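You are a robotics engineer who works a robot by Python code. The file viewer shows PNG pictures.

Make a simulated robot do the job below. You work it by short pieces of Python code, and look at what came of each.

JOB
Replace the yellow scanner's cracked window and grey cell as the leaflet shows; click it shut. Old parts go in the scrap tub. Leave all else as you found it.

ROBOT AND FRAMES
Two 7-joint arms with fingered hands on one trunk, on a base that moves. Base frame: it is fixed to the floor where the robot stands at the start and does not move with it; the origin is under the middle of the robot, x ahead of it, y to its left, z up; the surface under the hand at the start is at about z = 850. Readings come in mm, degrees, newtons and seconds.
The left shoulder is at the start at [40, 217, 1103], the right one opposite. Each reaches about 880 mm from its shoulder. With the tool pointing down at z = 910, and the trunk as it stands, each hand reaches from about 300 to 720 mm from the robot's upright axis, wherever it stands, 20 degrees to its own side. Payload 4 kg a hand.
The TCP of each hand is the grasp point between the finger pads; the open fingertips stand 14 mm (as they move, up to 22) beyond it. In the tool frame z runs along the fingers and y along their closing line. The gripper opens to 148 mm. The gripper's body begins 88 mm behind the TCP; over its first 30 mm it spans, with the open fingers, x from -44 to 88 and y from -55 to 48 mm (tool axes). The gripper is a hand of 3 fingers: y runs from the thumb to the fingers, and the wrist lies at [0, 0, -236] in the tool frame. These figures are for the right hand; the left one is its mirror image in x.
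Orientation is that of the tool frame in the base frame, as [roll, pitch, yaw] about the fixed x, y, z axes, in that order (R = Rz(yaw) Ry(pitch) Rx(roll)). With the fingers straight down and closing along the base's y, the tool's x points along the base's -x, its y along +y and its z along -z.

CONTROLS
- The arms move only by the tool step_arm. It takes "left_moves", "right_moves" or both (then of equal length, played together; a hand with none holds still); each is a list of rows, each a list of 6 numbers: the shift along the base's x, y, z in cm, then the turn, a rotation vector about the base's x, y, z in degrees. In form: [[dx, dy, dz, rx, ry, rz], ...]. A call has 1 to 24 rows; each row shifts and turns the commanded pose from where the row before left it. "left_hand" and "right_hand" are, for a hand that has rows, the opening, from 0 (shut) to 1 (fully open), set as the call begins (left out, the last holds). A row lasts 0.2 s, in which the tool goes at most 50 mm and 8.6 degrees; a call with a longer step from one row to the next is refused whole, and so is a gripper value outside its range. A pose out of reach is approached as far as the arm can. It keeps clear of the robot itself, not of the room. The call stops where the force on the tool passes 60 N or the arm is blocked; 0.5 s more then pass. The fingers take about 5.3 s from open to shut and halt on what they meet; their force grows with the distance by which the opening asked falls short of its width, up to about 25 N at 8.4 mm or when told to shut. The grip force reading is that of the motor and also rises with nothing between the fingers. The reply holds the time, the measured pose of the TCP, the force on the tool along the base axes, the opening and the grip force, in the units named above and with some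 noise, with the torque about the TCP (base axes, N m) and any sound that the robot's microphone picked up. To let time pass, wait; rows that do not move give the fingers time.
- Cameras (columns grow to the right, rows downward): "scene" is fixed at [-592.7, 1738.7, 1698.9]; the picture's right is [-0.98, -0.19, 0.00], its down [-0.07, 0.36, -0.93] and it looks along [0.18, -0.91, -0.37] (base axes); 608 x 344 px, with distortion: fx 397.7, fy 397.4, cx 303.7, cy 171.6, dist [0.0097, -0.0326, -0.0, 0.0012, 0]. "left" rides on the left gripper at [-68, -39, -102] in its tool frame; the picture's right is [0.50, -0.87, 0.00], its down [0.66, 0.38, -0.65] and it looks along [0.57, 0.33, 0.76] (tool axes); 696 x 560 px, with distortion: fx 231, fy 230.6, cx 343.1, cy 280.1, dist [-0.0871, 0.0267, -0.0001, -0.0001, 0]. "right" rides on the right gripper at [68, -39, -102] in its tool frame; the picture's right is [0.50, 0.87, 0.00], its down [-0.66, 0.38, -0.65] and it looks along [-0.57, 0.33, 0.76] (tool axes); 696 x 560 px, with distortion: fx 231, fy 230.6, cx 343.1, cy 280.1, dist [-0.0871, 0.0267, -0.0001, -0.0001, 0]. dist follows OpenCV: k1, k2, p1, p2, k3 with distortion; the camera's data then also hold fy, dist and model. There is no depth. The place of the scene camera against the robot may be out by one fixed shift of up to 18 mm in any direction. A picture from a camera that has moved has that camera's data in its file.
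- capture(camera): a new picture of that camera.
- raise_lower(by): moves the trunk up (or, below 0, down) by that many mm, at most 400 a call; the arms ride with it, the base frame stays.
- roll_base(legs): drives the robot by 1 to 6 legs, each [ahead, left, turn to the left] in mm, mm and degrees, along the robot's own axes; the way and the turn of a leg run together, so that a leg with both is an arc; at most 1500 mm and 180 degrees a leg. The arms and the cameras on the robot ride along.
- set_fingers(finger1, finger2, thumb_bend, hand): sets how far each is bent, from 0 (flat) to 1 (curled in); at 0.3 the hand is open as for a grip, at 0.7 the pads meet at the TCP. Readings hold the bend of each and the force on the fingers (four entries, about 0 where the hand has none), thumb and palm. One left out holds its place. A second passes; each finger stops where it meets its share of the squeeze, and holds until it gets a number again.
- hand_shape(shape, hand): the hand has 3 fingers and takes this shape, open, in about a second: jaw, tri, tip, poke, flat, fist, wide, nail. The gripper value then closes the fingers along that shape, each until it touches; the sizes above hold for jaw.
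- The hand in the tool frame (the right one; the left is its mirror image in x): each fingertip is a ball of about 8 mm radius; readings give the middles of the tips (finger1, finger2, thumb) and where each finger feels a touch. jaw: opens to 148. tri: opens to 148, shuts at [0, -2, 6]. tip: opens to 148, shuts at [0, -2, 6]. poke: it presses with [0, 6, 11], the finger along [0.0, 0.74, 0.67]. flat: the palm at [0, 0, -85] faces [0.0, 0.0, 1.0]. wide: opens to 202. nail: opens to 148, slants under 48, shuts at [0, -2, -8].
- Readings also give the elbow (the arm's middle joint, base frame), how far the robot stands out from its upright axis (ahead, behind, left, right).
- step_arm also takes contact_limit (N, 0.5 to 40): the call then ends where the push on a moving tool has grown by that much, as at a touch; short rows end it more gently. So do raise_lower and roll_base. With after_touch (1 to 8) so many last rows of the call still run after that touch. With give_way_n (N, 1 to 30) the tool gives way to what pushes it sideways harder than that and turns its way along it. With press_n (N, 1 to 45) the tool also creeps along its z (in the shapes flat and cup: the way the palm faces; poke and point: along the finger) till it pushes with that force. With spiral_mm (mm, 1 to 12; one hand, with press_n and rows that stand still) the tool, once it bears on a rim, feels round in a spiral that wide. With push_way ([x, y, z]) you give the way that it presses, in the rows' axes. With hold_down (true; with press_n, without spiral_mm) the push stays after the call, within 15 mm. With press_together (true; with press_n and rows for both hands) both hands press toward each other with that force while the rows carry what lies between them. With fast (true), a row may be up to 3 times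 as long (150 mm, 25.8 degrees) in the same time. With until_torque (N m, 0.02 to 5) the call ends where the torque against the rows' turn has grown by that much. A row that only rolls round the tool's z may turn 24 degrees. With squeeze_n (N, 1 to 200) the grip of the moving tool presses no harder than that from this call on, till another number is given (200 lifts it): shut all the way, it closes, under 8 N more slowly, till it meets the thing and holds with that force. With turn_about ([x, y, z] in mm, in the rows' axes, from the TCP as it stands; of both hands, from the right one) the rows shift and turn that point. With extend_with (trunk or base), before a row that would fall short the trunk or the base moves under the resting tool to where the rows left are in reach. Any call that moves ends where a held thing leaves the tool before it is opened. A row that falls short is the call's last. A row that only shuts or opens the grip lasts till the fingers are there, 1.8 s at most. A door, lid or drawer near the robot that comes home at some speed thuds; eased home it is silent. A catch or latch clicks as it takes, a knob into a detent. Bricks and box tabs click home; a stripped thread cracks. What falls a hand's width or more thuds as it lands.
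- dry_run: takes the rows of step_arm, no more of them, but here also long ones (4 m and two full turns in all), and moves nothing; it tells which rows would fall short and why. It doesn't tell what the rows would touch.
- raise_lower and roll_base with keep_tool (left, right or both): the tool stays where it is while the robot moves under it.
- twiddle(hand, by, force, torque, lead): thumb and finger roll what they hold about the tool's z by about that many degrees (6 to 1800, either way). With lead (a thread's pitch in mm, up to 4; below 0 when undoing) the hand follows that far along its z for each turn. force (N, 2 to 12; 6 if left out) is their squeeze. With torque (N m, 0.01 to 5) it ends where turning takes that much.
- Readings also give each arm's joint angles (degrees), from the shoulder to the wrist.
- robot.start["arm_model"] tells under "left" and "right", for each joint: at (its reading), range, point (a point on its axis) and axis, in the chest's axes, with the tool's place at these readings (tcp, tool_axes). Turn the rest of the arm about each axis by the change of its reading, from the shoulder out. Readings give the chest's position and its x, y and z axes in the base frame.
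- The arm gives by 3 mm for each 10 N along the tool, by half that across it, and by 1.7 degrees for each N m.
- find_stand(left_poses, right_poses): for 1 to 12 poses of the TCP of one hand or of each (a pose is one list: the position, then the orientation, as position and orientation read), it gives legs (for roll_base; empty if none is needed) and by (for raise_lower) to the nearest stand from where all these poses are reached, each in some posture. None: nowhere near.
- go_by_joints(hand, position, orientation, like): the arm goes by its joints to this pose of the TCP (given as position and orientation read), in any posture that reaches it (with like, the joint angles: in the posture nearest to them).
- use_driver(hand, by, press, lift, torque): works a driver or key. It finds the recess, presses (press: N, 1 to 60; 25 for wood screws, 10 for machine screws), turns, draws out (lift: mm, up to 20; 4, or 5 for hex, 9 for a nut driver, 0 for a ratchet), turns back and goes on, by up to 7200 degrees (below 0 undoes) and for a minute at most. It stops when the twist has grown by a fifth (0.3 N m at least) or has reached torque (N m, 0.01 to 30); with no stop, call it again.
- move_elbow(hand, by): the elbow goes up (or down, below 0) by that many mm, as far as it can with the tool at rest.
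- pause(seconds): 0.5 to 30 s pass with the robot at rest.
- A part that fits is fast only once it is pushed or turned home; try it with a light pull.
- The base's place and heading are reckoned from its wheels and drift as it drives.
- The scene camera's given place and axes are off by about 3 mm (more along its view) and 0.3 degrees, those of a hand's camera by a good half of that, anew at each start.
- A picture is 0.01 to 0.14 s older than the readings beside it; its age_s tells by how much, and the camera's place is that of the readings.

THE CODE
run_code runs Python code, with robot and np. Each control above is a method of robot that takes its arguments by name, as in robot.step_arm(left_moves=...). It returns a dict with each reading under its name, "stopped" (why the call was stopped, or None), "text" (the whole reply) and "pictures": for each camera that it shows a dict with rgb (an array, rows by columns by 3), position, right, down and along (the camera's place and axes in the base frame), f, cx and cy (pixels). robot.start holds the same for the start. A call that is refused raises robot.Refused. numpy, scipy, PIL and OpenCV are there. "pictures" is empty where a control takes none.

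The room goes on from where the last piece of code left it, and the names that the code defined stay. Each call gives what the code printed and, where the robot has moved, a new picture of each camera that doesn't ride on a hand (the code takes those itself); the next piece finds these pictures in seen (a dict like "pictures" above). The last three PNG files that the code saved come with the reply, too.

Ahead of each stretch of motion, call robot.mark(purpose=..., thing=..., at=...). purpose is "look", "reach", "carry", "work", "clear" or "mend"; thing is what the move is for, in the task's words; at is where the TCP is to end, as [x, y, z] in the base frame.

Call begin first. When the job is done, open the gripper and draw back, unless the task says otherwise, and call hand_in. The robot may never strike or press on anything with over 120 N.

Request:
begin()

```text
The code runs in /workdir/runs/start0.
time_s: 0.0
left_position: [476.2, 340.9, 1010.8]
left_orientation: [-179.9, -0.2, 180.0]
left_force: [-0.1, 0.3, -0.2]
left_wrist_torque: [0.0, -0.01, 0.04]
left_grip_width: 147.9
left_finger_force: 0.0
left_shape: jaw
left_bend: [0.3, 0.3, 0.3]
left_finger forces: [0.0, 0.1, 0.1, 0.1, 0.0, 0.0]
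left_fingertips: [[-70.8, 41.2, 5.8], [71.2, 41.0, 6.0], [-0.1, -81.6, 6.1]]
left_joint angles: [111.7, 56.0, -94.4, 98.0, -121.2, 126.9, -92.0]
left_elbow: [254.0, 499.9, 1183.9]
right_position: [446.4, -75.8, 1032.6]
right_orientation: [180.0, -0.1, 179.9]
right_force: [0.3, 0.2, -0.1]
right_wrist_torque: [0.02, -0.03, 0.01]
right_grip_width: 147.9
right_finger_force: 0.1
right_shape: jaw
right_bend: [0.3, 0.3, 0.3]
right_finger forces: [0.1, 0.0, 0.0, 0.0, 0.1, 0.0]
right_fingertips: [[71.0, 40.2, 6.0], [-71.2, 41.3, 5.8], [1.0, -81.9, 5.6]]
right_joint angles: [105.6, 24.1, -80.0, 102.1, -118.3, 128.4, 125.3]
right_elbow: [372.3, -336.9, 1200.1]
trunk travel left (down, up): [-273.0, 232.0]
robot x, y, heading: [-2.8, 2.0, 0.0]
stands out: [572.0, 276.0, 574.0, 401.0]
chest position: [5.8, 1.6, 1101.8]
chest axes: [[1.0, 0.0, -0.0045], [0.0, 1.0, -0.0011], [0.0045, 0.0011, 1.0]]
at 0 s; pictures: scene
```

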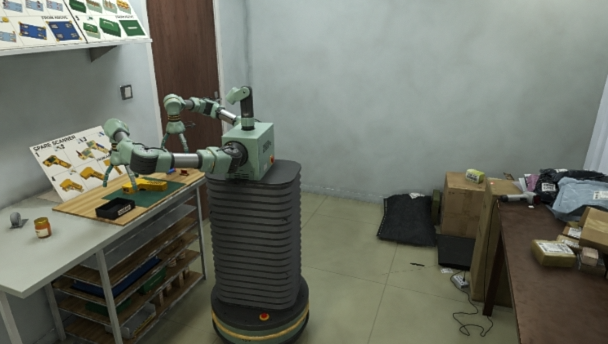

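```python
from PIL import Image
import cv2
print(robot.start.keys())
print(robot.start['arm_model'])
def save(p,name,s=2):
    im=Image.fromarray(p['rgb']); im=im.resize((im.width*s,im.height*s),Image.LANCZOS); im.save(name)
P={}
for c in ['scene','left','right']:
    r=robot.capture(camera=c)
    P[c]=r['pictures'][c]
    print({k:v for k,v in P[c].items() if k!='rgb'})
    save(P[c],c+'0.png')
```

```text
dict_keys(['stopped', 'text', 'time_s', 'left_position', 'left_orientation', 'left_force', 'left_wrist_torque', 'left_grip_width', 'left_finger_force', 'left_shape', 'left_bend', 'left_finger forces', 'left_fingertips', 'left_joint angles', 'left_elbow', 'right_position', 'right_orientation', 'right_force', 'right_wrist_torque', 'right_grip_width', 'right_finger_force', 'right_shape', 'right_bend', 'right_finger forces', 'right_fingertips', 'right_joint angles', 'right_elbow', 'trunk travel left (down, up)', 'robot x, y, heading', 'stands out', 'chest position', 'chest axes', 'pictures', 'arm_model'])
{'left': {'at': [111.66, 55.97, -94.41, 98.04, -121.15, 126.9, -92.01], 'range': [[-66.0, 170.0], [-23.0, 147.0], [-147.0, 147.0], [2.0, 144.0], [-164.0, 164.0], [-164.0, 164.0], [-172.0, 172.0]], 'point': [[35.0, 145.2, 1.1], [35.0, 215.4, 1.2], [91.9, 306.1, 24.2], [248.6, 501.2, 85.0], [330.9, 464.0, 110.4], [465.9, 337.7, 149.1], [466.4, 337.8, 94.1]], 'axis': [[0.0, -1.0, -0.0011], [-0.3733, -0.001, 0.9277], [-0.5192, -0.8285, -0.2098], [0.3131, 0.044, -0.9487], [-0.7148, 0.6687, -0.2049], [-0.0343, 0.8648, 0.501], [-0.0079, -0.0012, 1.0]], 'slides': [False, False, False, False, False, False, False], 'tcp': [467.8, 338.0, -86.6], 'tool_axes': [[-1.0, 0.0, -0.0079], [0.0, 1.0, 0.0012], [0.0079, 0.0012, -1.0]]}, 'right': {'at': [105.65, 24.08, -80.04, 102.08, -118.31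, 128.42, 125.29], 'range': [[-66.0, 170.0], [-23.0, 147.0], [-147.0, 147.0], [2.0, 144.0], [-164.0, 164.0], [-164.0, 164.0], [-172.0, 172.0]], 'point': [[35.0, -147.6, 0.8], [35.0, -217.8, 0.7], [131.3, -262.5, 28.1], [365.9, -339.9, 100.3], [407.0, -260.5, 128.9], [434.9, -78.3, 170.2], [435.3, -78.2, 115.2]], 'axis': [[0.0, -1.0, -0.0011], [0.2741, 0.001, -0.9617], [0.878, -0.4083, 0.2498], [-0.3378, -0.1589, 0.9277], [0.1479, 0.9644, 0.2191], [-0.496, 0.7087, -0.5018], [0.0067, 0.0024, -1.0]], 'slides': [False, False, False, False, False, False, False], 'tcp': [436.5, -77.8, -65.4], 'tool_axes': [[-1.0, 0.0013, -0.0067], [0.0013, 1.0, 0.0024], [0.0067, 0.0024, -1.0]]}}
{'position': array([-592.7, 1738.7, 1698.9]), 'right': array([-0.9811, -0.1934,  0.    ]), 'down': array([-0.0714,  0.362 , -0.9294]), 'along': array([ 0.1798, -0.9119, -0.369 ]), 'f': 397.7, 'cx': 303.7, 'cy': 171.6, 'fy': 397.4, 'dist': array([ 0.0097, -0.0326, -0.    ,  0.0012,  0.    ]), 'model': 'radial', 'age_s': 0.027}
{'position': array([ 545.2,  301.4, 1113.4]), 'right': array([-0.4997, -0.8662,  0.0034]), 'down': array([-0.6538,  0.3796,  0.6546]), 'along': array([-0.5682,  0.3249, -0.756 ]), 'f': 231.0, 'cx': 343.1, 'cy': 280.1, 'fy': 230.6, 'dist': array([-0.0871,  0.0267, -0.0001, -0.0001,  0.    ]), 'model': 'radial', 'age_s': 0.047}
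{'position': array([ 377.8, -113.6, 1134.9]), 'right': array([-0.4998,  0.8662,  0.0011]), 'down': array([0.6576, 0.3785, 0.6513]), 'along': array([ 0.5637,  0.3263, -0.7588]), 'f': 231.0, 'cx': 343.1, 'cy': 280.1, 'fy': 230.6, 'dist': array([-0.0871,  0.0267, -0.0001, -0.0001,  0.    ]), 'model': 'radial', 'age_s': 0.036}
at 0 s; pictures: scene0.png, left0.png, right0.png
```

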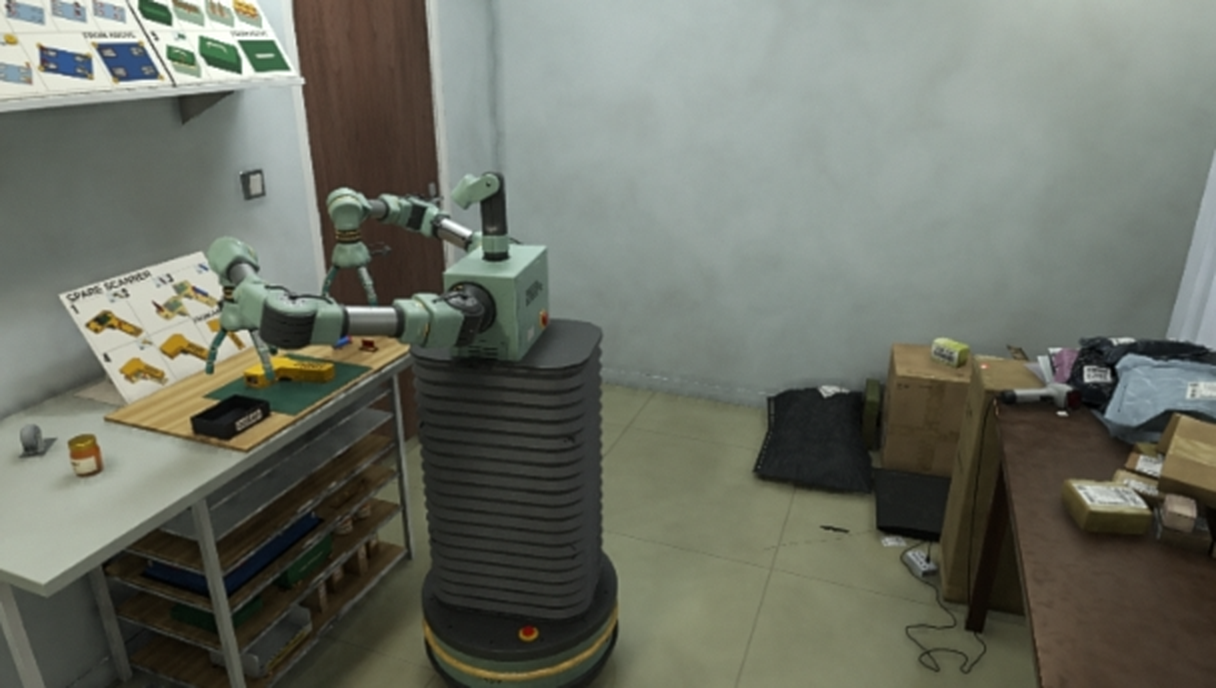

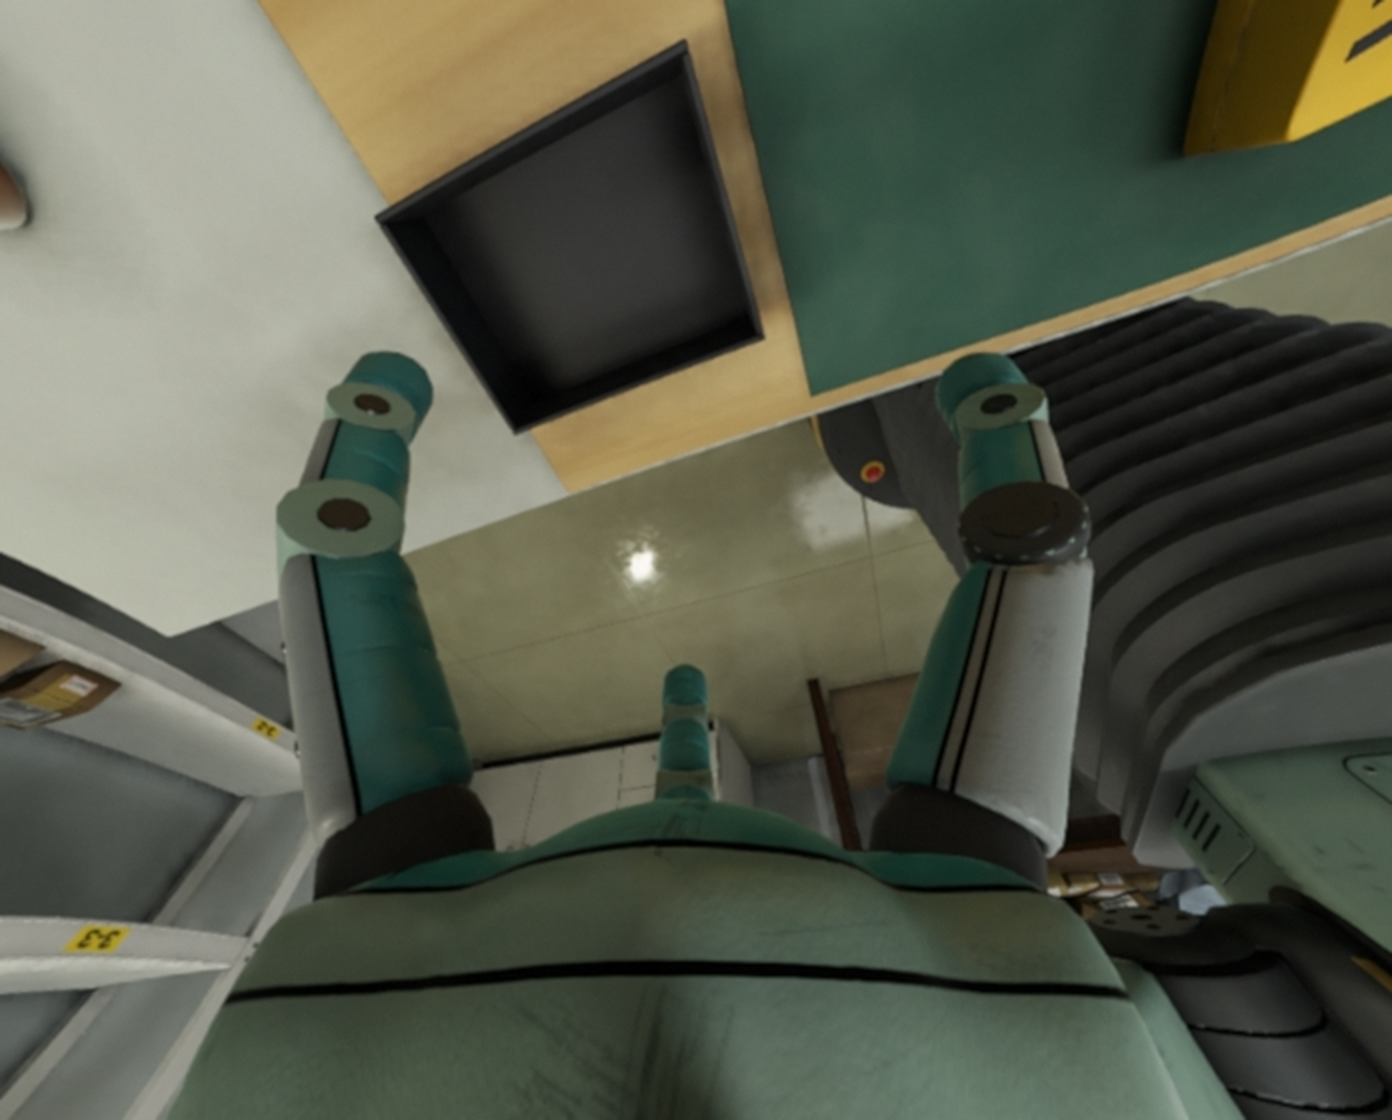

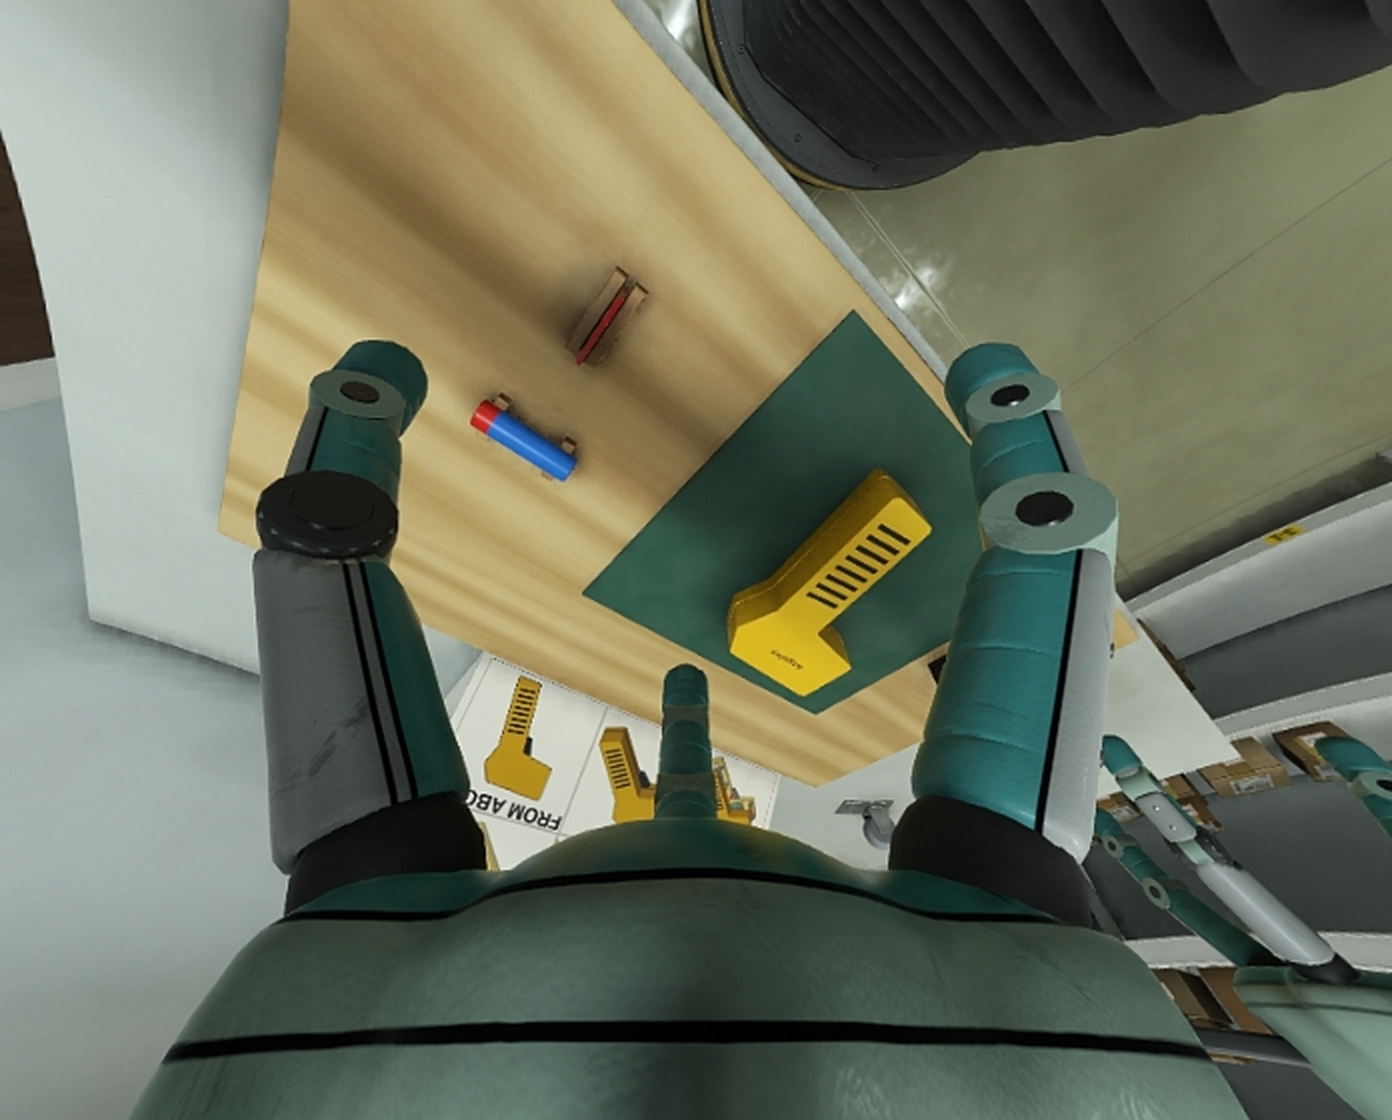

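```python
from scipy.spatial.transform import Rotation as Rot
def cap(c,n=1):
    ims=[]
    for i in range(n):
        p=robot.capture(camera=c)['pictures'][c]; ims.append(p['rgb'].astype(float))
    p=dict(p); p['rgb']=np.clip(np.mean(ims,0)+.5,0,255).astype(np.uint8); return p
def K(p): return np.array([[p['f'],0,p['cx']],[0,p['fy'],p['cy']],[0,0,1.]])
def Rc(p): return np.array([p['right'],p['down'],p['along']])
def proj(p,X):
    X=np.asarray(X,float); sh=X.shape[:-1]
    c=(X.reshape(-1,3)-p['position'])@Rc(p).T
    x=c[:,0]/c[:,2]; y=c[:,1]/c[:,2]; k1,k2,p1,p2,k3=p['dist']; r2=x*x+y*y
    d=1+k1*r2+k2*r2**2+k3*r2**3
    u=(x*d+2*p1*x*y+p2*(r2+2*x*x))*p['f']+p['cx']; v=(y*d+p1*(r2+2*y*y)+2*p2*x*y)*p['fy']+p['cy']
    u[c[:,2]<=0]=-1e4
    return np.stack([u,v],-1).reshape(*sh,2)
def ray(p,u,v):
    q=cv2.undistortPointsIter(np.array([[[u,v]]],float),K(p),np.array(p['dist']),None,None,(3,100,1e-9))[0,0]
    d=np.array([q[0],q[1],1])@Rc(p); return d/np.linalg.norm(d)
def onz(p,u,v,z):
    d=ray(p,u,v); return p['position']+d*(z-p['position'][2])/d[2]
def tri(obs):
    A=np.zeros((3,3));b=np.zeros(3)
    for p,u,v in obs:
        d=ray(p,u,v);M=np.eye(3)-np.outer(d,d);A+=M;b+=M@p['position']
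    X=np.linalg.solve(A,b)
    return X,[np.round(proj(p,X)-[u,v],1) for p,u,v in obs]
def crop(p,box,name,s=6):
    im=Image.fromarray(p['rgb']).crop(box); im=im.resize((im.width*s,im.height*s),Image.BICUBIC); im.save(name)
def plane(p,O,U,V,w,h,s):
    a,b=np.meshgrid(np.arange(int(w*s))/s,np.arange(int(h*s))/s)
    X=np.array(O,float)+a[...,None]*np.array(U,float)+b[...,None]*np.array(V,float)
    uv=proj(p,X).astype(np.float32)
    return cv2.remap(p['rgb'],uv[...,0],uv[...,1],cv2.INTER_CUBIC)
def top(p,z,x0,x1,y0,y1,s,name,grid=20):
    # picture up = +x, picture left = +y
    im=plane(p,[x1,y1,z],[0,-1,0],[-1,0,0],y1-y0,x1-x0,s).copy()
    if grid:
        ov=im.copy()
        for x in range(int(np.ceil(x0/grid))*grid,int(x1)+1,grid):
            cv2.line(ov,(0,int((x1-x)*s)),(im.shape[1],int((x1-x)*s)),(255,255,255),1)
        for y in range(int(np.ceil(y0/grid))*grid,int(y1)+1,grid):
            cv2.line(ov,(int((y1-y)*s),0),(int((y1-y)*s),im.shape[0]),(255,255,255),1)
        im=cv2.addWeighted(im,.75,ov,.25,0)
        for x in range(int(np.ceil(x0/grid))*grid,int(x1)+1,grid):
            cv2.putText(im,str(x),(2,int((x1-x)*s)-2),0,.4,(255,0,255),1)
        for y in range(int(np.ceil(y0/grid))*grid,int(y1)+1,grid):
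            cv2.putText(im,str(y),(int((y1-y)*s)+2,12),0,.4,(255,0,255),1)
    Image.fromarray(im).save(name); return im
S0=cap('scene',8); R0=cap('right',6); L0=cap('left',4)
crop(S0,(15,115,215,235),'a.png',7)
top(R0,850,260,760,-350,420,2,'b.png',50)
crop(R0,(220,220,480,440),'c.png',5)
```

```text
at 0 s; pictures: a.png, b.png, c.png
```

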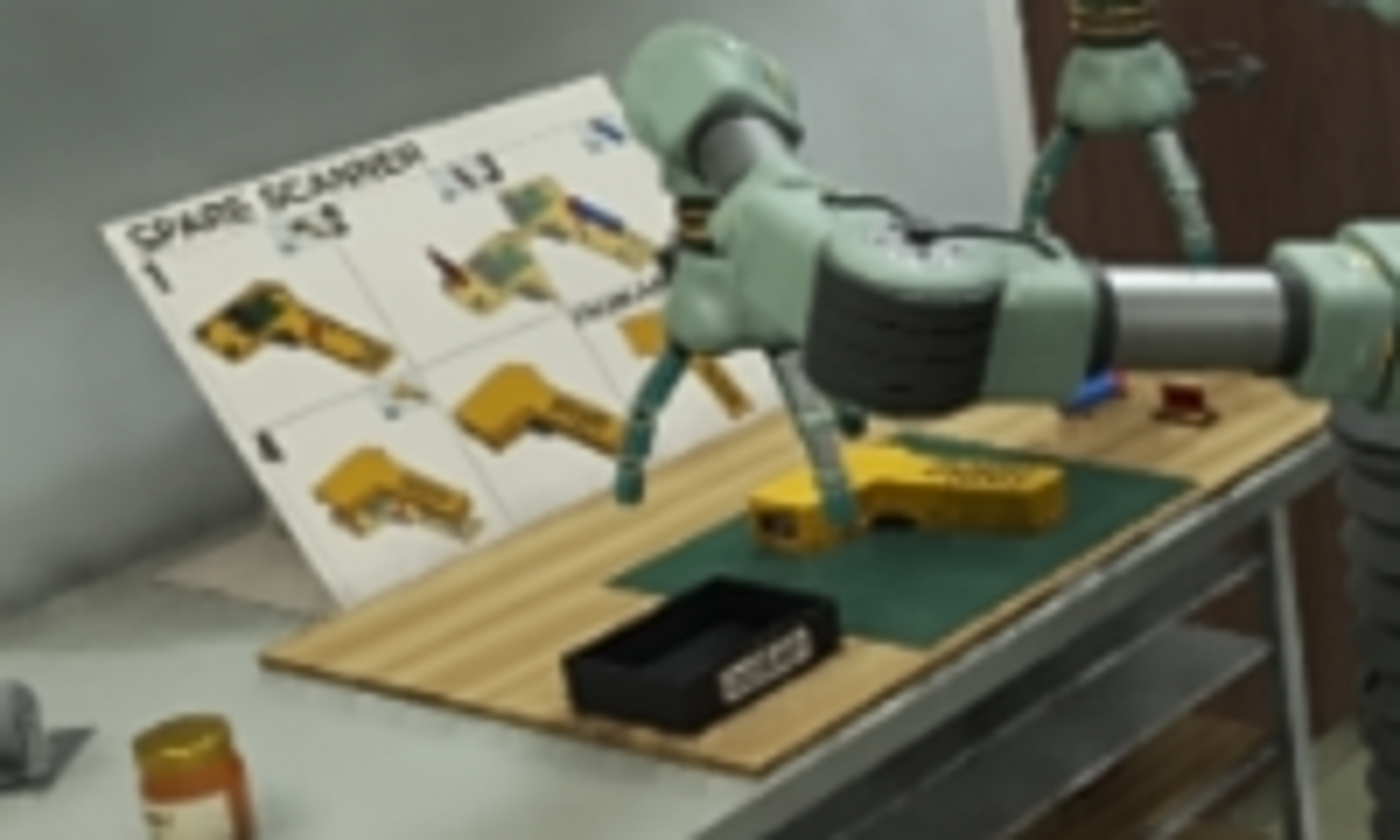

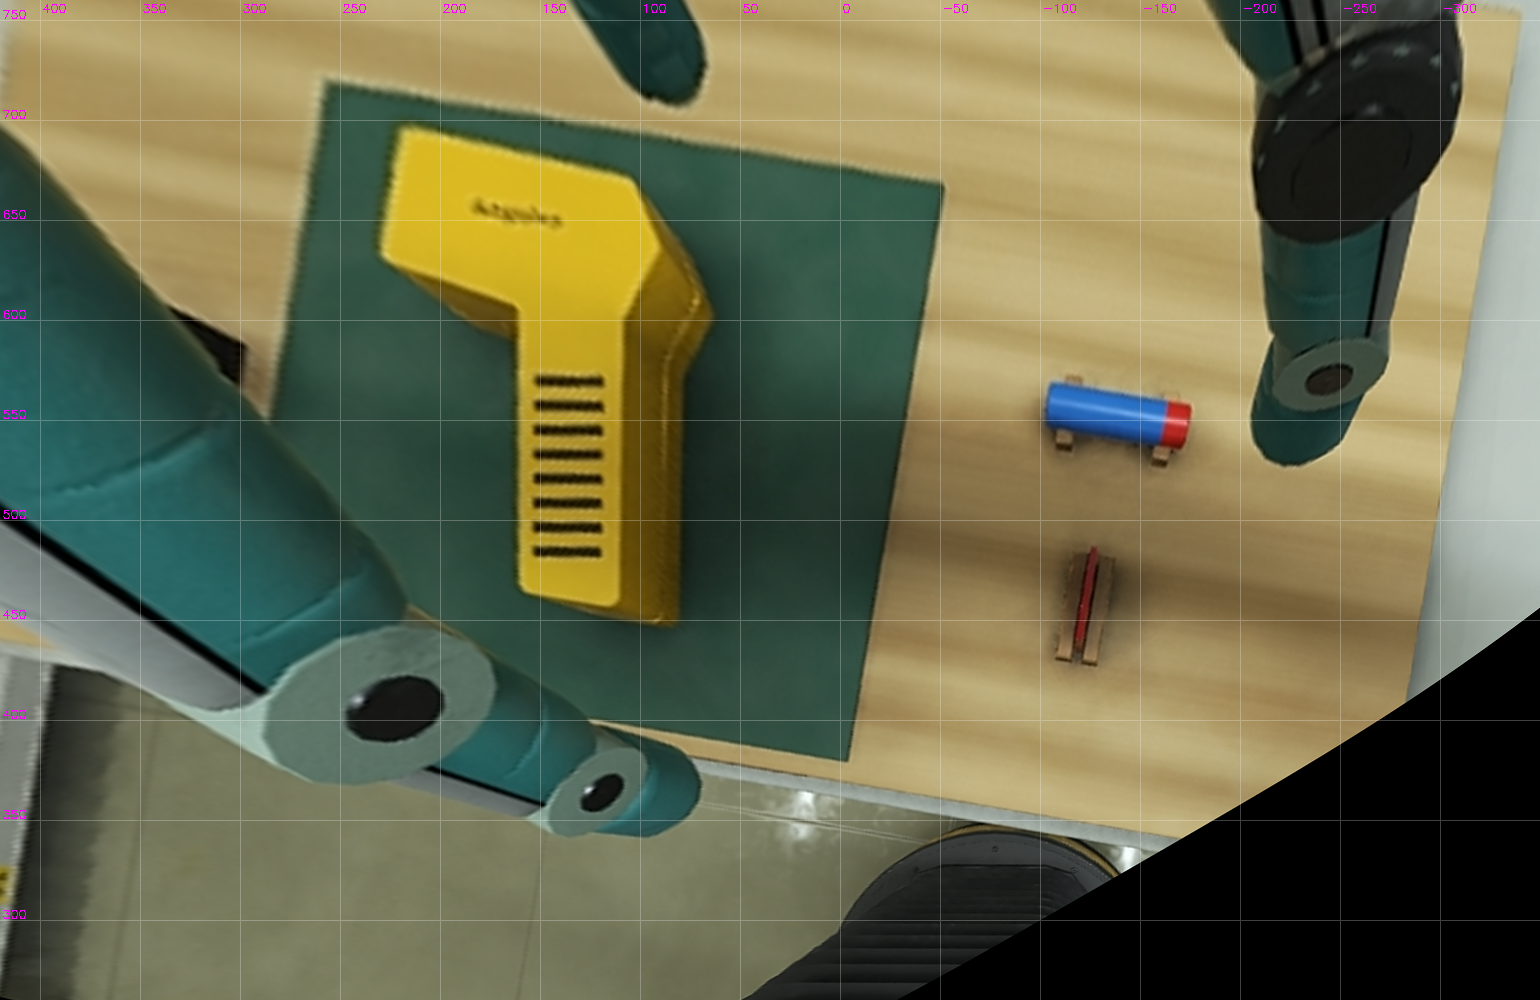

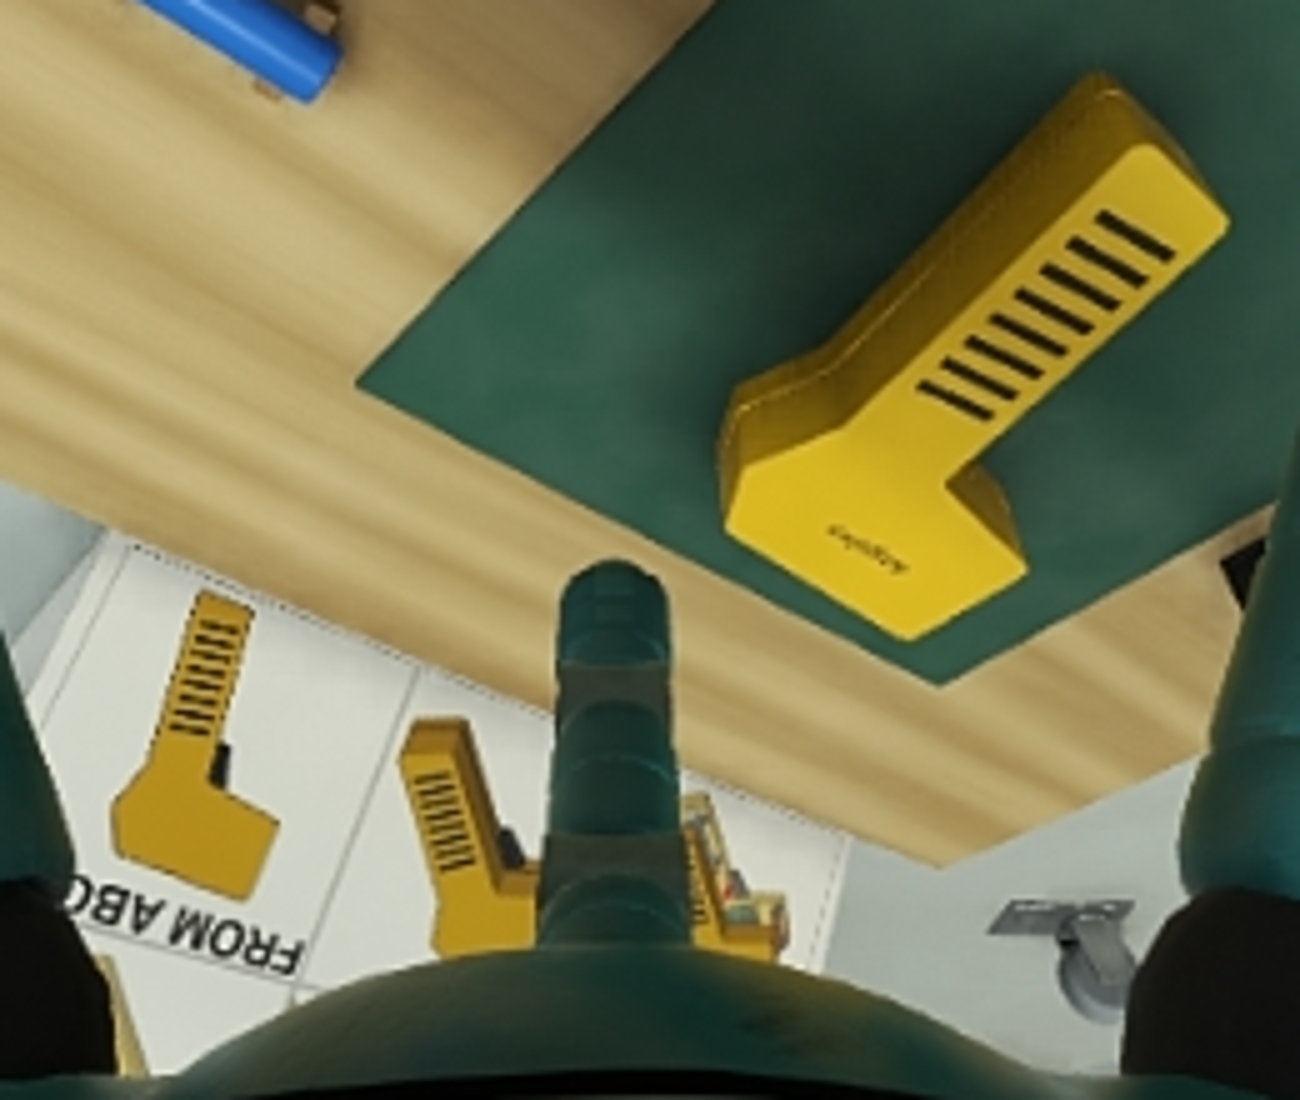

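```python
np.set_printoptions(precision=1,suppress=True,linewidth=160)
sa=lambda u,v:(S0,(u+.5)/7+15-.5,(v+.5)/7+115-.5)
rc=lambda u,v:(R0,(u+.5)/5+220-.5,(v+.5)/5+220-.5)
l2=lambda u,v:(L0,(u+.5)/2-.5,(v+.5)/2-.5)
r2=lambda u,v:(R0,(u+.5)/2-.5,(v+.5)/2-.5)
print('leaf BL',tri([sa(345,610),rc(850,835)]))
print('board far left',tri([sa(260,657),rc(943,868)]))
print('mat far left',tri([sa(607,583),rc(940,686)]))
print('mat near right',tri([sa(1200,483),r2(855,311)]))
print('mat near left',tri([sa(928,648),l2(811,396)]))
print('scanner nose top far',tri([sa(750,495),rc(907,640)]))
print('scanner butt top left',tri([l2(1288,140),rc(1230,222)]))
print('tub',tri([sa(562,655),l2(376,217)]),tri([sa(690,680),l2(516,434)]),tri([sa(838,598),l2(764,338)]),tri([sa(715,577),l2(686,40)]))
print(onz(*rc(110,530),850))
for z in (1000,1050,1100,1150): print(z,onz(*sa(100,225),z),onz(*sa(600,75),z))
crop(S0,(0,0,160,60),'a.png',8)
```

```text
leaf BL (array([845.7, 298.1, 868.3]), [array([0.8, 1.1]), array([-0.4,  2.4])])
board far left (array([851.3, 368.6, 868.7]), [array([0.6, 0.8]), array([-0.3,  1.7])])
mat far left (array([695.7, 229.9, 873.6]), [array([0.5, 0.5]), array([-0.3,  1.5])])
mat near right (array([379. , -11.9, 875.2]), [array([-0.1, -0. ]), array([ 0.1, -0.4])])
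mat near left (array([427.9, 285. , 876. ]), [array([-1.3,  0.8]), array([5.7, 2.4])])
scanner nose top far (array([632.8, 150.4, 911. ]), [array([0.5, 0.5]), array([-0.3,  1.8])])
scanner butt top left (array([448.7, 112.4, 899.1]), [array([ 1.5, -2.4]), array([ 0.8, -0.4])])
tub (array([593.7, 401.1, 916.2]), [array([0.1, 0. ]), array([-0.8, -0.4])]) (array([500.7, 414.1, 914.8]), [array([-0.9,  0. ]), array([3.9, 1.1])]) (array([479.3, 295.6, 913.5]), [array([-1.3,  0.5]), array([6.5, 2.7])]) (array([572.3, 283.1, 916.6]), [array([-0.5,  0. ]), array([3.1, 2. ])])
[ 795.  -107.1  850. ]
1000 [1356.6  -62.5 1000. ] [1260.1 -554.7 1000. ]
1050 [1217.1   66.4 1050. ] [1127.6 -390.6 1050. ]
1100 [1077.7  195.2 1100. ] [ 995.  -226.5 1100. ]
1150 [ 938.2  324.1 1150. ] [ 862.5  -62.5 1150. ]
at 0 s; pictures: a.png
```

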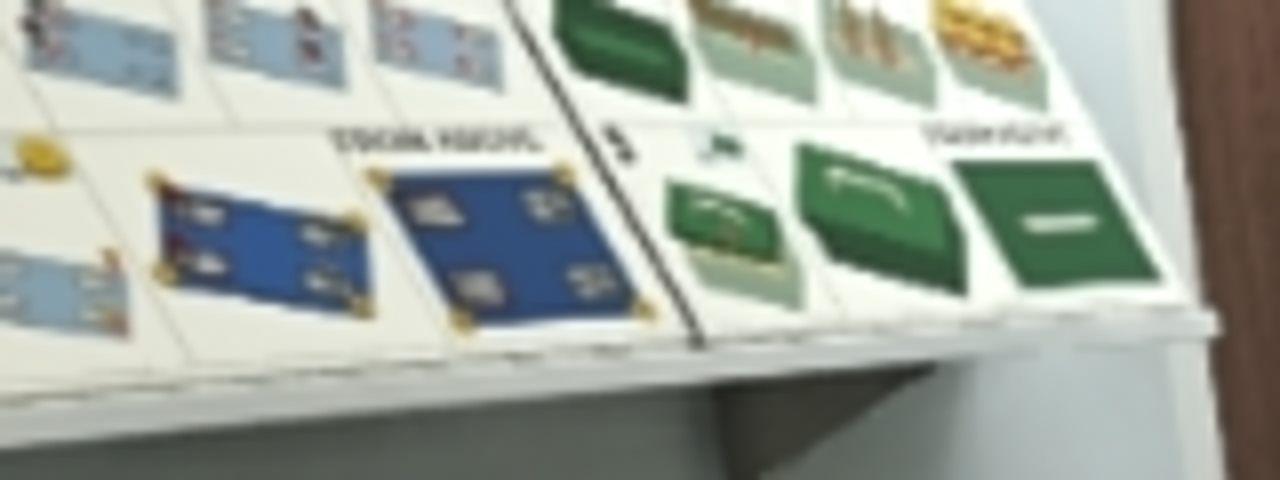

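```python
def st(): return robot.capture(camera='scene')
r=st(); print([k for k in r.keys()])
LAST=dict(robot.start)
def upd(r):
    global LAST
    LAST.update({k:v for k,v in r.items() if k!='pictures'}); return r
def pose(h):
    return np.array(LAST[h+'_position'],float),Rot.from_euler('xyz',LAST[h+'_orientation'],degrees=True)
DOWN=Rot.from_euler('xyz',[180,0,180],degrees=True)
def Rz(a): return Rot.from_euler('z',a,degrees=True)
def Rv(ax,a): ax=np.array(ax,float); return Rot.from_rotvec(ax/np.linalg.norm(ax)*np.radians(a))
def rows_to(p0,R0_,p1,R1,vmax=40,wmax=7.5,nmin=2,ease=True):
    d=np.array(p1,float)-p0; w=(R1*R0_.inv()).as_rotvec(degrees=True)
    for n in range(nmin,200):
        if ease and n>=3:
            wt=np.ones(n); wt[0]=wt[-1]=.5
        else: wt=np.ones(n)
        wt/=wt.sum()
        if wt.max()*np.linalg.norm(d)<=vmax and wt.max()*np.linalg.norm(w)<=wmax: break
    return [list(d*k/10)+list(w*k) for k in wt]
def path(h,wps,**kw):
    p,R=pose(h); rows=[]
    for q,Q in wps:
        Q=R if Q is None else Q
        rows+=rows_to(p,R,q,Q,**kw); p,R=np.array(q,float),Q
    return rows
def show(h):
    print(h,{k[len(h)+1:]:LAST[k] for k in LAST if k.startswith(h+'_') and k not in(h+'_elbow',)},'stopped:',LAST.get('stopped'))
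def camrel(p,h):
    pos,R=pose(h); M=R.as_matrix()
    return M.T@(p['position']-pos),Rc(p)@M
CR={'right':camrel(R0,'right'),'left':camrel(L0,'left')}
print(CR)
def simcam(h,pos,R):
    t,A=CR[h]; M=R.as_matrix(); p=dict(R0 if h=='right' else L0)
    p['position']=np.array(pos)+M@t; p['right'],p['down'],p['along']=A@M.T; return p
BL=np.array([845,298,865.]);BR=np.array([775,-107,865.]);TL=np.array([1005,270,1125.]);TR=TL+BR-BL
ims=[]
cands=[]
for yaw,pit,cp in [(-30,45,(670,100,1090)),(-30,52,(680,100,1060)),(-20,45,(660,60,1090)),(-30,55,(700,100,1080))]:
    az=np.radians(30+yaw)
    R=Rv([np.sin(az),-np.cos(az),0],pit)*Rz(yaw)*DOWN
    pos=np.array(cp)-R.apply(CR['right'][0]); p=simcam('right',pos,R)
    im=R0['rgb'].copy()
    for a in (0,1/3,2/3,1):
        cv2.polylines(im,[proj(p,np.linspace(BL+a*(BR-BL),TL+a*(BR-BL),20)).astype(np.int32)],False,(255,0,0),2)
    for a in (0,.45,.9,1):
        cv2.polylines(im,[proj(p,np.linspace(BL+a*(TL-BL),BR+a*(TL-BL),20)).astype(np.int32)],False,(255,0,0),2)
    ims.append(im); cands.append((pos,R))
    print(pos,robot.dry_run(right_moves=path('right',[(pos,R)]))['text'])
Image.fromarray(np.vstack([np.hstack(ims[:2]),np.hstack(ims[2:])])).save('a.png')
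```

```text
['stopped', 'text', 'taken', 'pictures']
{'right': (array([  68.7,  -37.9, -102.2]), array([[ 0.5,  0.9, -0. ],
       [-0.7,  0.4, -0.7],
       [-0.6,  0.3,  0.8]])), 'left': (array([ -68.6,  -39.7, -102.8]), array([[ 0.5, -0.9, -0. ],
       [ 0.7,  0.4, -0.7],
       [ 0.6,  0.3,  0.8]]))}
[ 797.7   98.5 1073.2] right hand would fall short: row 10, 11 (row 10: joint 2 at its end (1 is at the shoulder); short by 33.0 mm and 4.0 degrees; no clear posture reaches the last pose from here; it does with the base 100.0 mm ahead and 0.0 to the left; with extend_with the robot looks for a place from which the rows are in reach)
right fingertips at the last pose, as now bent (base frame): [[771.0, 168.0, 1041.0], [858.0, 98.0, 1128.0], [771.0, 26.0, 1041.0]]
[ 808.8   98.5 1058.9] right hand would fall short: row 11, 12 (row 11: joint 2 at its end (1 is at the shoulder); short by 12.0 mm and 2.0 degrees; no clear posture reaches the last pose from here; it does with the base 100.0 mm ahead and 0.0 to the left; with extend_with the robot looks for a place from which the rows are in reach)
right fingertips at the last pose, as now bent (base frame): [[786.0, 168.0, 1024.0], [862.0, 97.0, 1121.0], [786.0, 26.0, 1024.0]]
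[ 786.1   80.7 1073.2] right hand would fall short: row 11 (row 11: the arm is stretched; short by 12.0 mm and 2.0 degrees; the last pose is in reach with the trunk moved by 50.0 mm; with extend_with the robot looks for a place from which the rows are in reach)
right fingertips at the last pose, as now bent (base frame): [[748.0, 145.0, 1041.0], [846.0, 90.0, 1128.0], [773.0, 5.0, 1041.0]]
[ 828.7   98.5 1085.7] right hand would fall short: row 11, 12 (row 11: joint 2 at its end (1 is at the shoulder); short by 33.0 mm and 5.0 degrees; no clear posture reaches the last pose from here; it does with the base 100.0 mm ahead and 0.0 to the left; with extend_with the robot looks for a place from which the rows are in reach)
right fingertips at the last pose, as now bent (base frame): [[809.0, 168.0, 1049.0], [879.0, 97.0, 1150.0], [809.0, 26.0, 1049.0]]
at 0 s; pictures: scene, a.png
```

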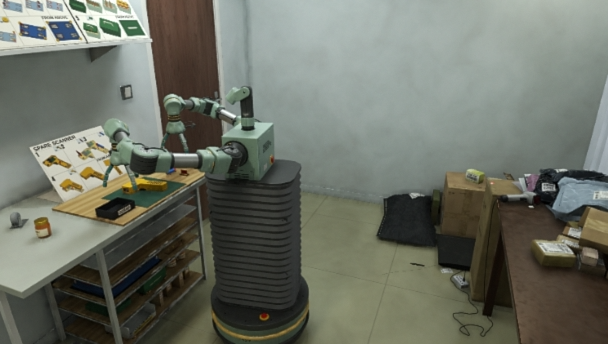

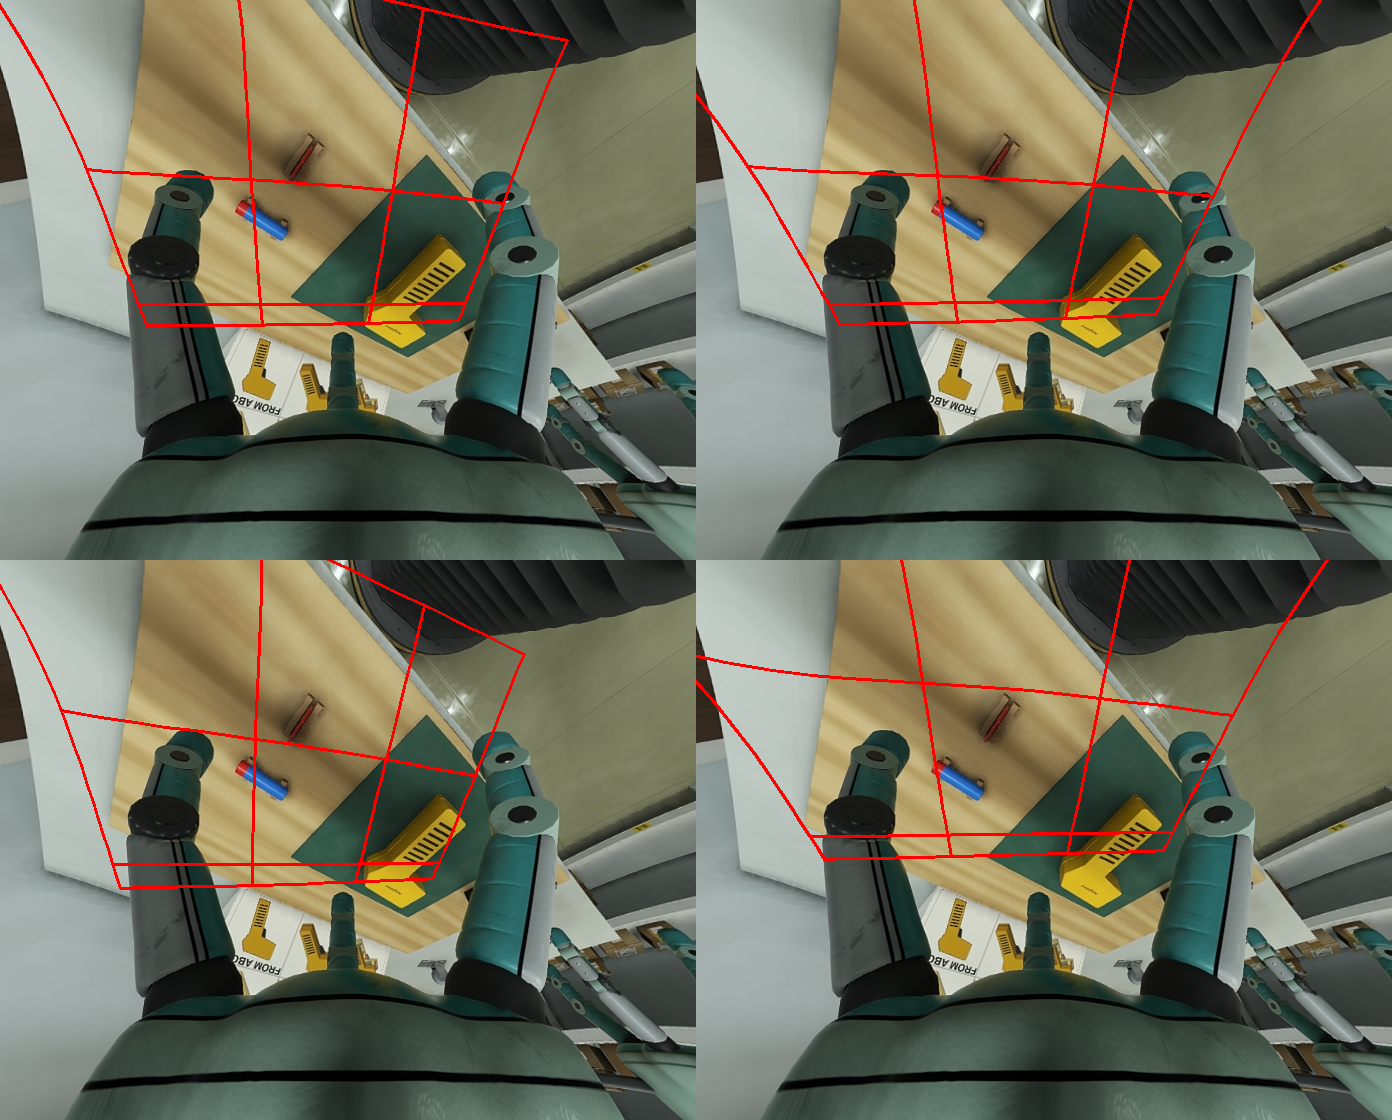

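```python
ims=[];cands=[]
for yaw,pit,cp in [(-22,60,(630,20,1090)),(-25,68,(640,30,1090)),(-22,55,(640,20,1120)),(-25,62,(660,20,1130))]:
    az=np.radians(30+yaw)
    R=Rv([np.sin(az),-np.cos(az),0],pit)*Rz(yaw)*DOWN
    pos=np.array(cp)-R.apply(CR['right'][0]); p=simcam('right',pos,R)
    im=R0['rgb'].copy()
    for a in (0,1/3,2/3,1):
        cv2.polylines(im,[proj(p,np.linspace(BL+a*(BR-BL),TL+a*(BR-BL),20)).astype(np.int32)],False,(255,0,0),2)
    for a in (0,.45,.9,1):
        cv2.polylines(im,[proj(p,np.linspace(BL+a*(TL-BL),BR+a*(TL-BL),20)).astype(np.int32)],False,(255,0,0),2)
    ims.append(im); cands.append((pos,R))
    print(pos,robot.dry_run(right_moves=path('right',[(pos,R)]))['text'])
Image.fromarray(np.vstack([np.hstack(ims[:2]),np.hstack(ims[2:])])).save('a.png')
```

```text
[ 756.7   36.3 1106.9] every row is in reach
right fingertips at the last pose, as now bent (base frame): [[730.0, 104.0, 1070.0], [801.0, 42.0, 1176.0], [750.0, -37.0, 1070.0]]
[ 763.8   39.3 1124.5] every row is in reach
right fingertips at the last pose, as now bent (base frame): [[746.0, 108.0, 1085.0], [798.0, 42.0, 1199.0], [758.0, -33.0, 1085.0]]
[ 767.7   36.4 1125.7] every row is in reach
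right fingertips at the last pose, as now bent (base frame): [[737.0, 103.0, 1089.0], [817.0, 43.0, 1190.0], [757.0, -37.0, 1089.0]]
[ 786.7   29.6 1151.3] every row is in reach
right fingertips at the last pose, as now bent (base frame): [[764.0, 98.0, 1113.0], [828.0, 32.0, 1222.0], [777.0, -43.0, 1113.0]]
at 0 s; pictures: scene, a.png
```

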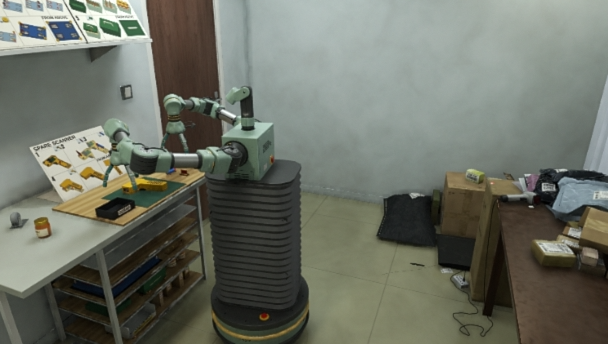

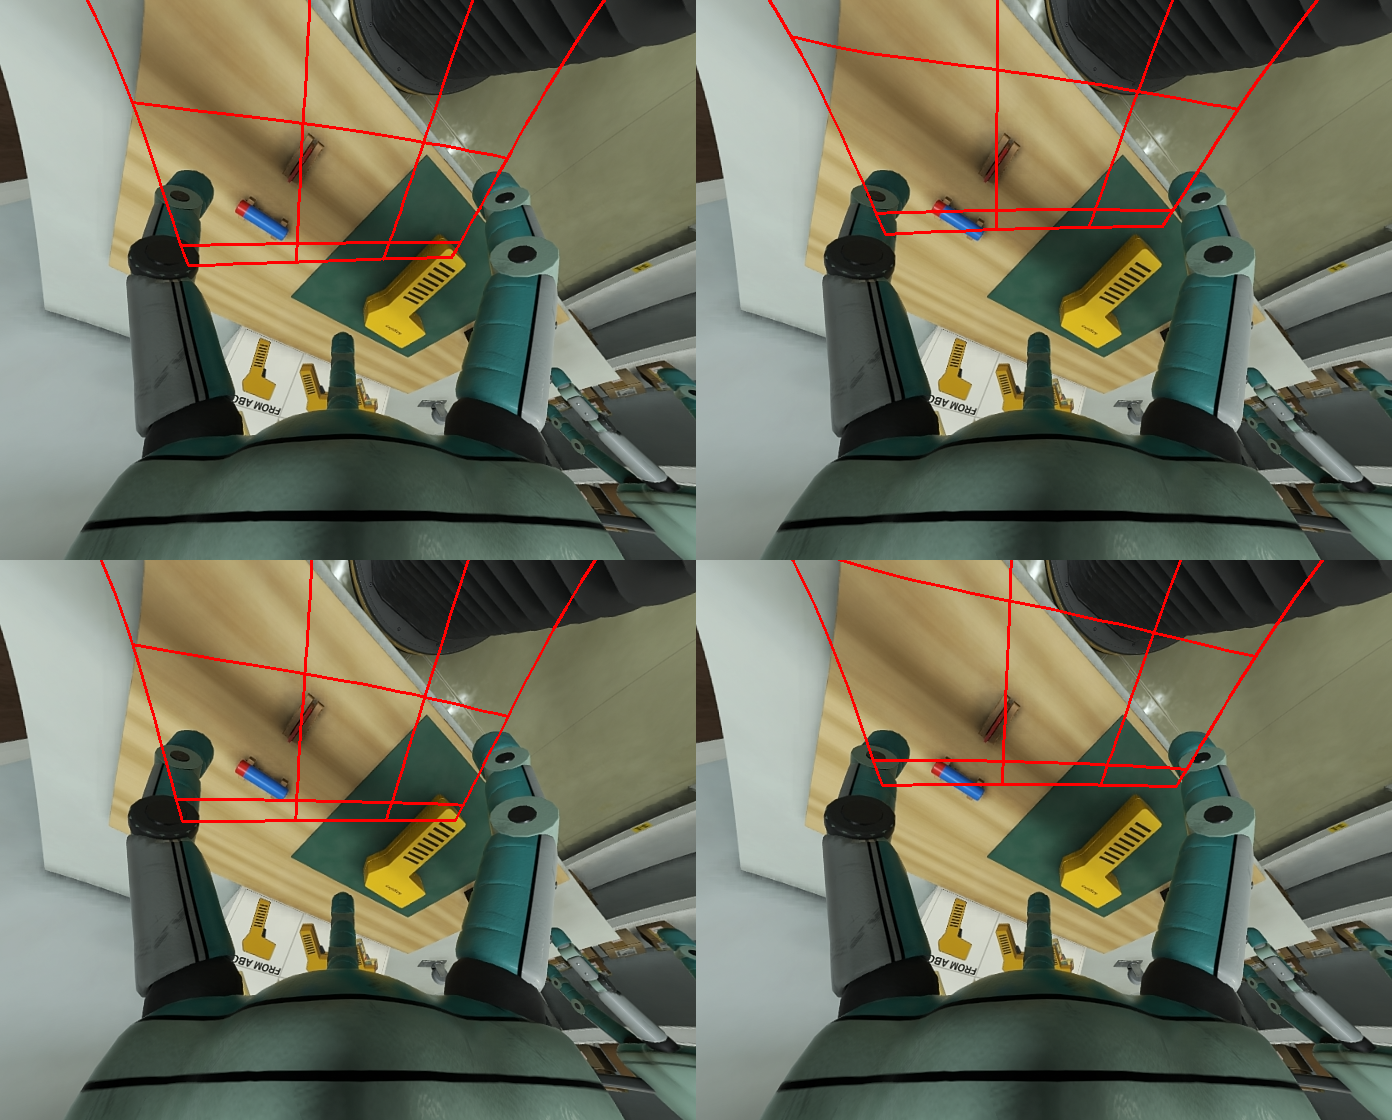

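```python
yaw,pit,cp=-22,53,(650,20,1112)
az=np.radians(30+yaw)
R=Rv([np.sin(az),-np.cos(az),0],pit)*Rz(yaw)*DOWN
pos=np.array(cp)-R.apply(CR['right'][0])
rows=path('right',[(pos,R)])
print(len(rows),robot.dry_run(right_moves=rows)['text'])
robot.mark(purpose='look',thing='leaflet',at=[float(v) for v in pos])
r=upd(robot.step_arm(right_moves=rows[:4])); print(r['pictures'].keys())
R1=cap('right',6); S1=cap('scene',4)
r=upd(robot.step_arm(right_moves=rows[4:])); show('right')
R2=cap('right',8)
Image.fromarray(R1['rgb'][::-1,::-1]).resize((1392,1120),Image.BICUBIC).save('a.png')
Image.fromarray(R2['rgb'][:300,60:640][::-1,::-1]).resize((1740,900),Image.BICUBIC).save('b.png')
```

```text
10 every row is in reach
right fingertips at the last pose, as now bent (base frame): [[746.0, 103.0, 1078.0], [829.0, 43.0, 1176.0], [766.0, -37.0, 1078.0]]
dict_keys([])
right {'position': [773.8, 37.4, 1115.9], 'orientation': [146.4, 43.9, 144.0], 'force': [0.9, -0.3, -0.2], 'wrist_torque': [-0.01, -0.02, 0.03], 'grip_width': 147.9, 'finger_force': 0.0, 'shape': 'jaw', 'bend': [0.3, 0.3, 0.3], 'finger forces': [0.0, 0.0, 0.0, 0.0, 0.0, 0.0], 'fingertips': [[71.0, 40.2, 6.0], [-71.2, 41.3, 5.8], [1.0, -81.9, 5.6]], 'joint angles': [101.2, -0.3, -77.3, 51.6, -150.0, 81.1, 143.8]} stopped: None
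at 4 s; pictures: scene, a.png, b.png
```

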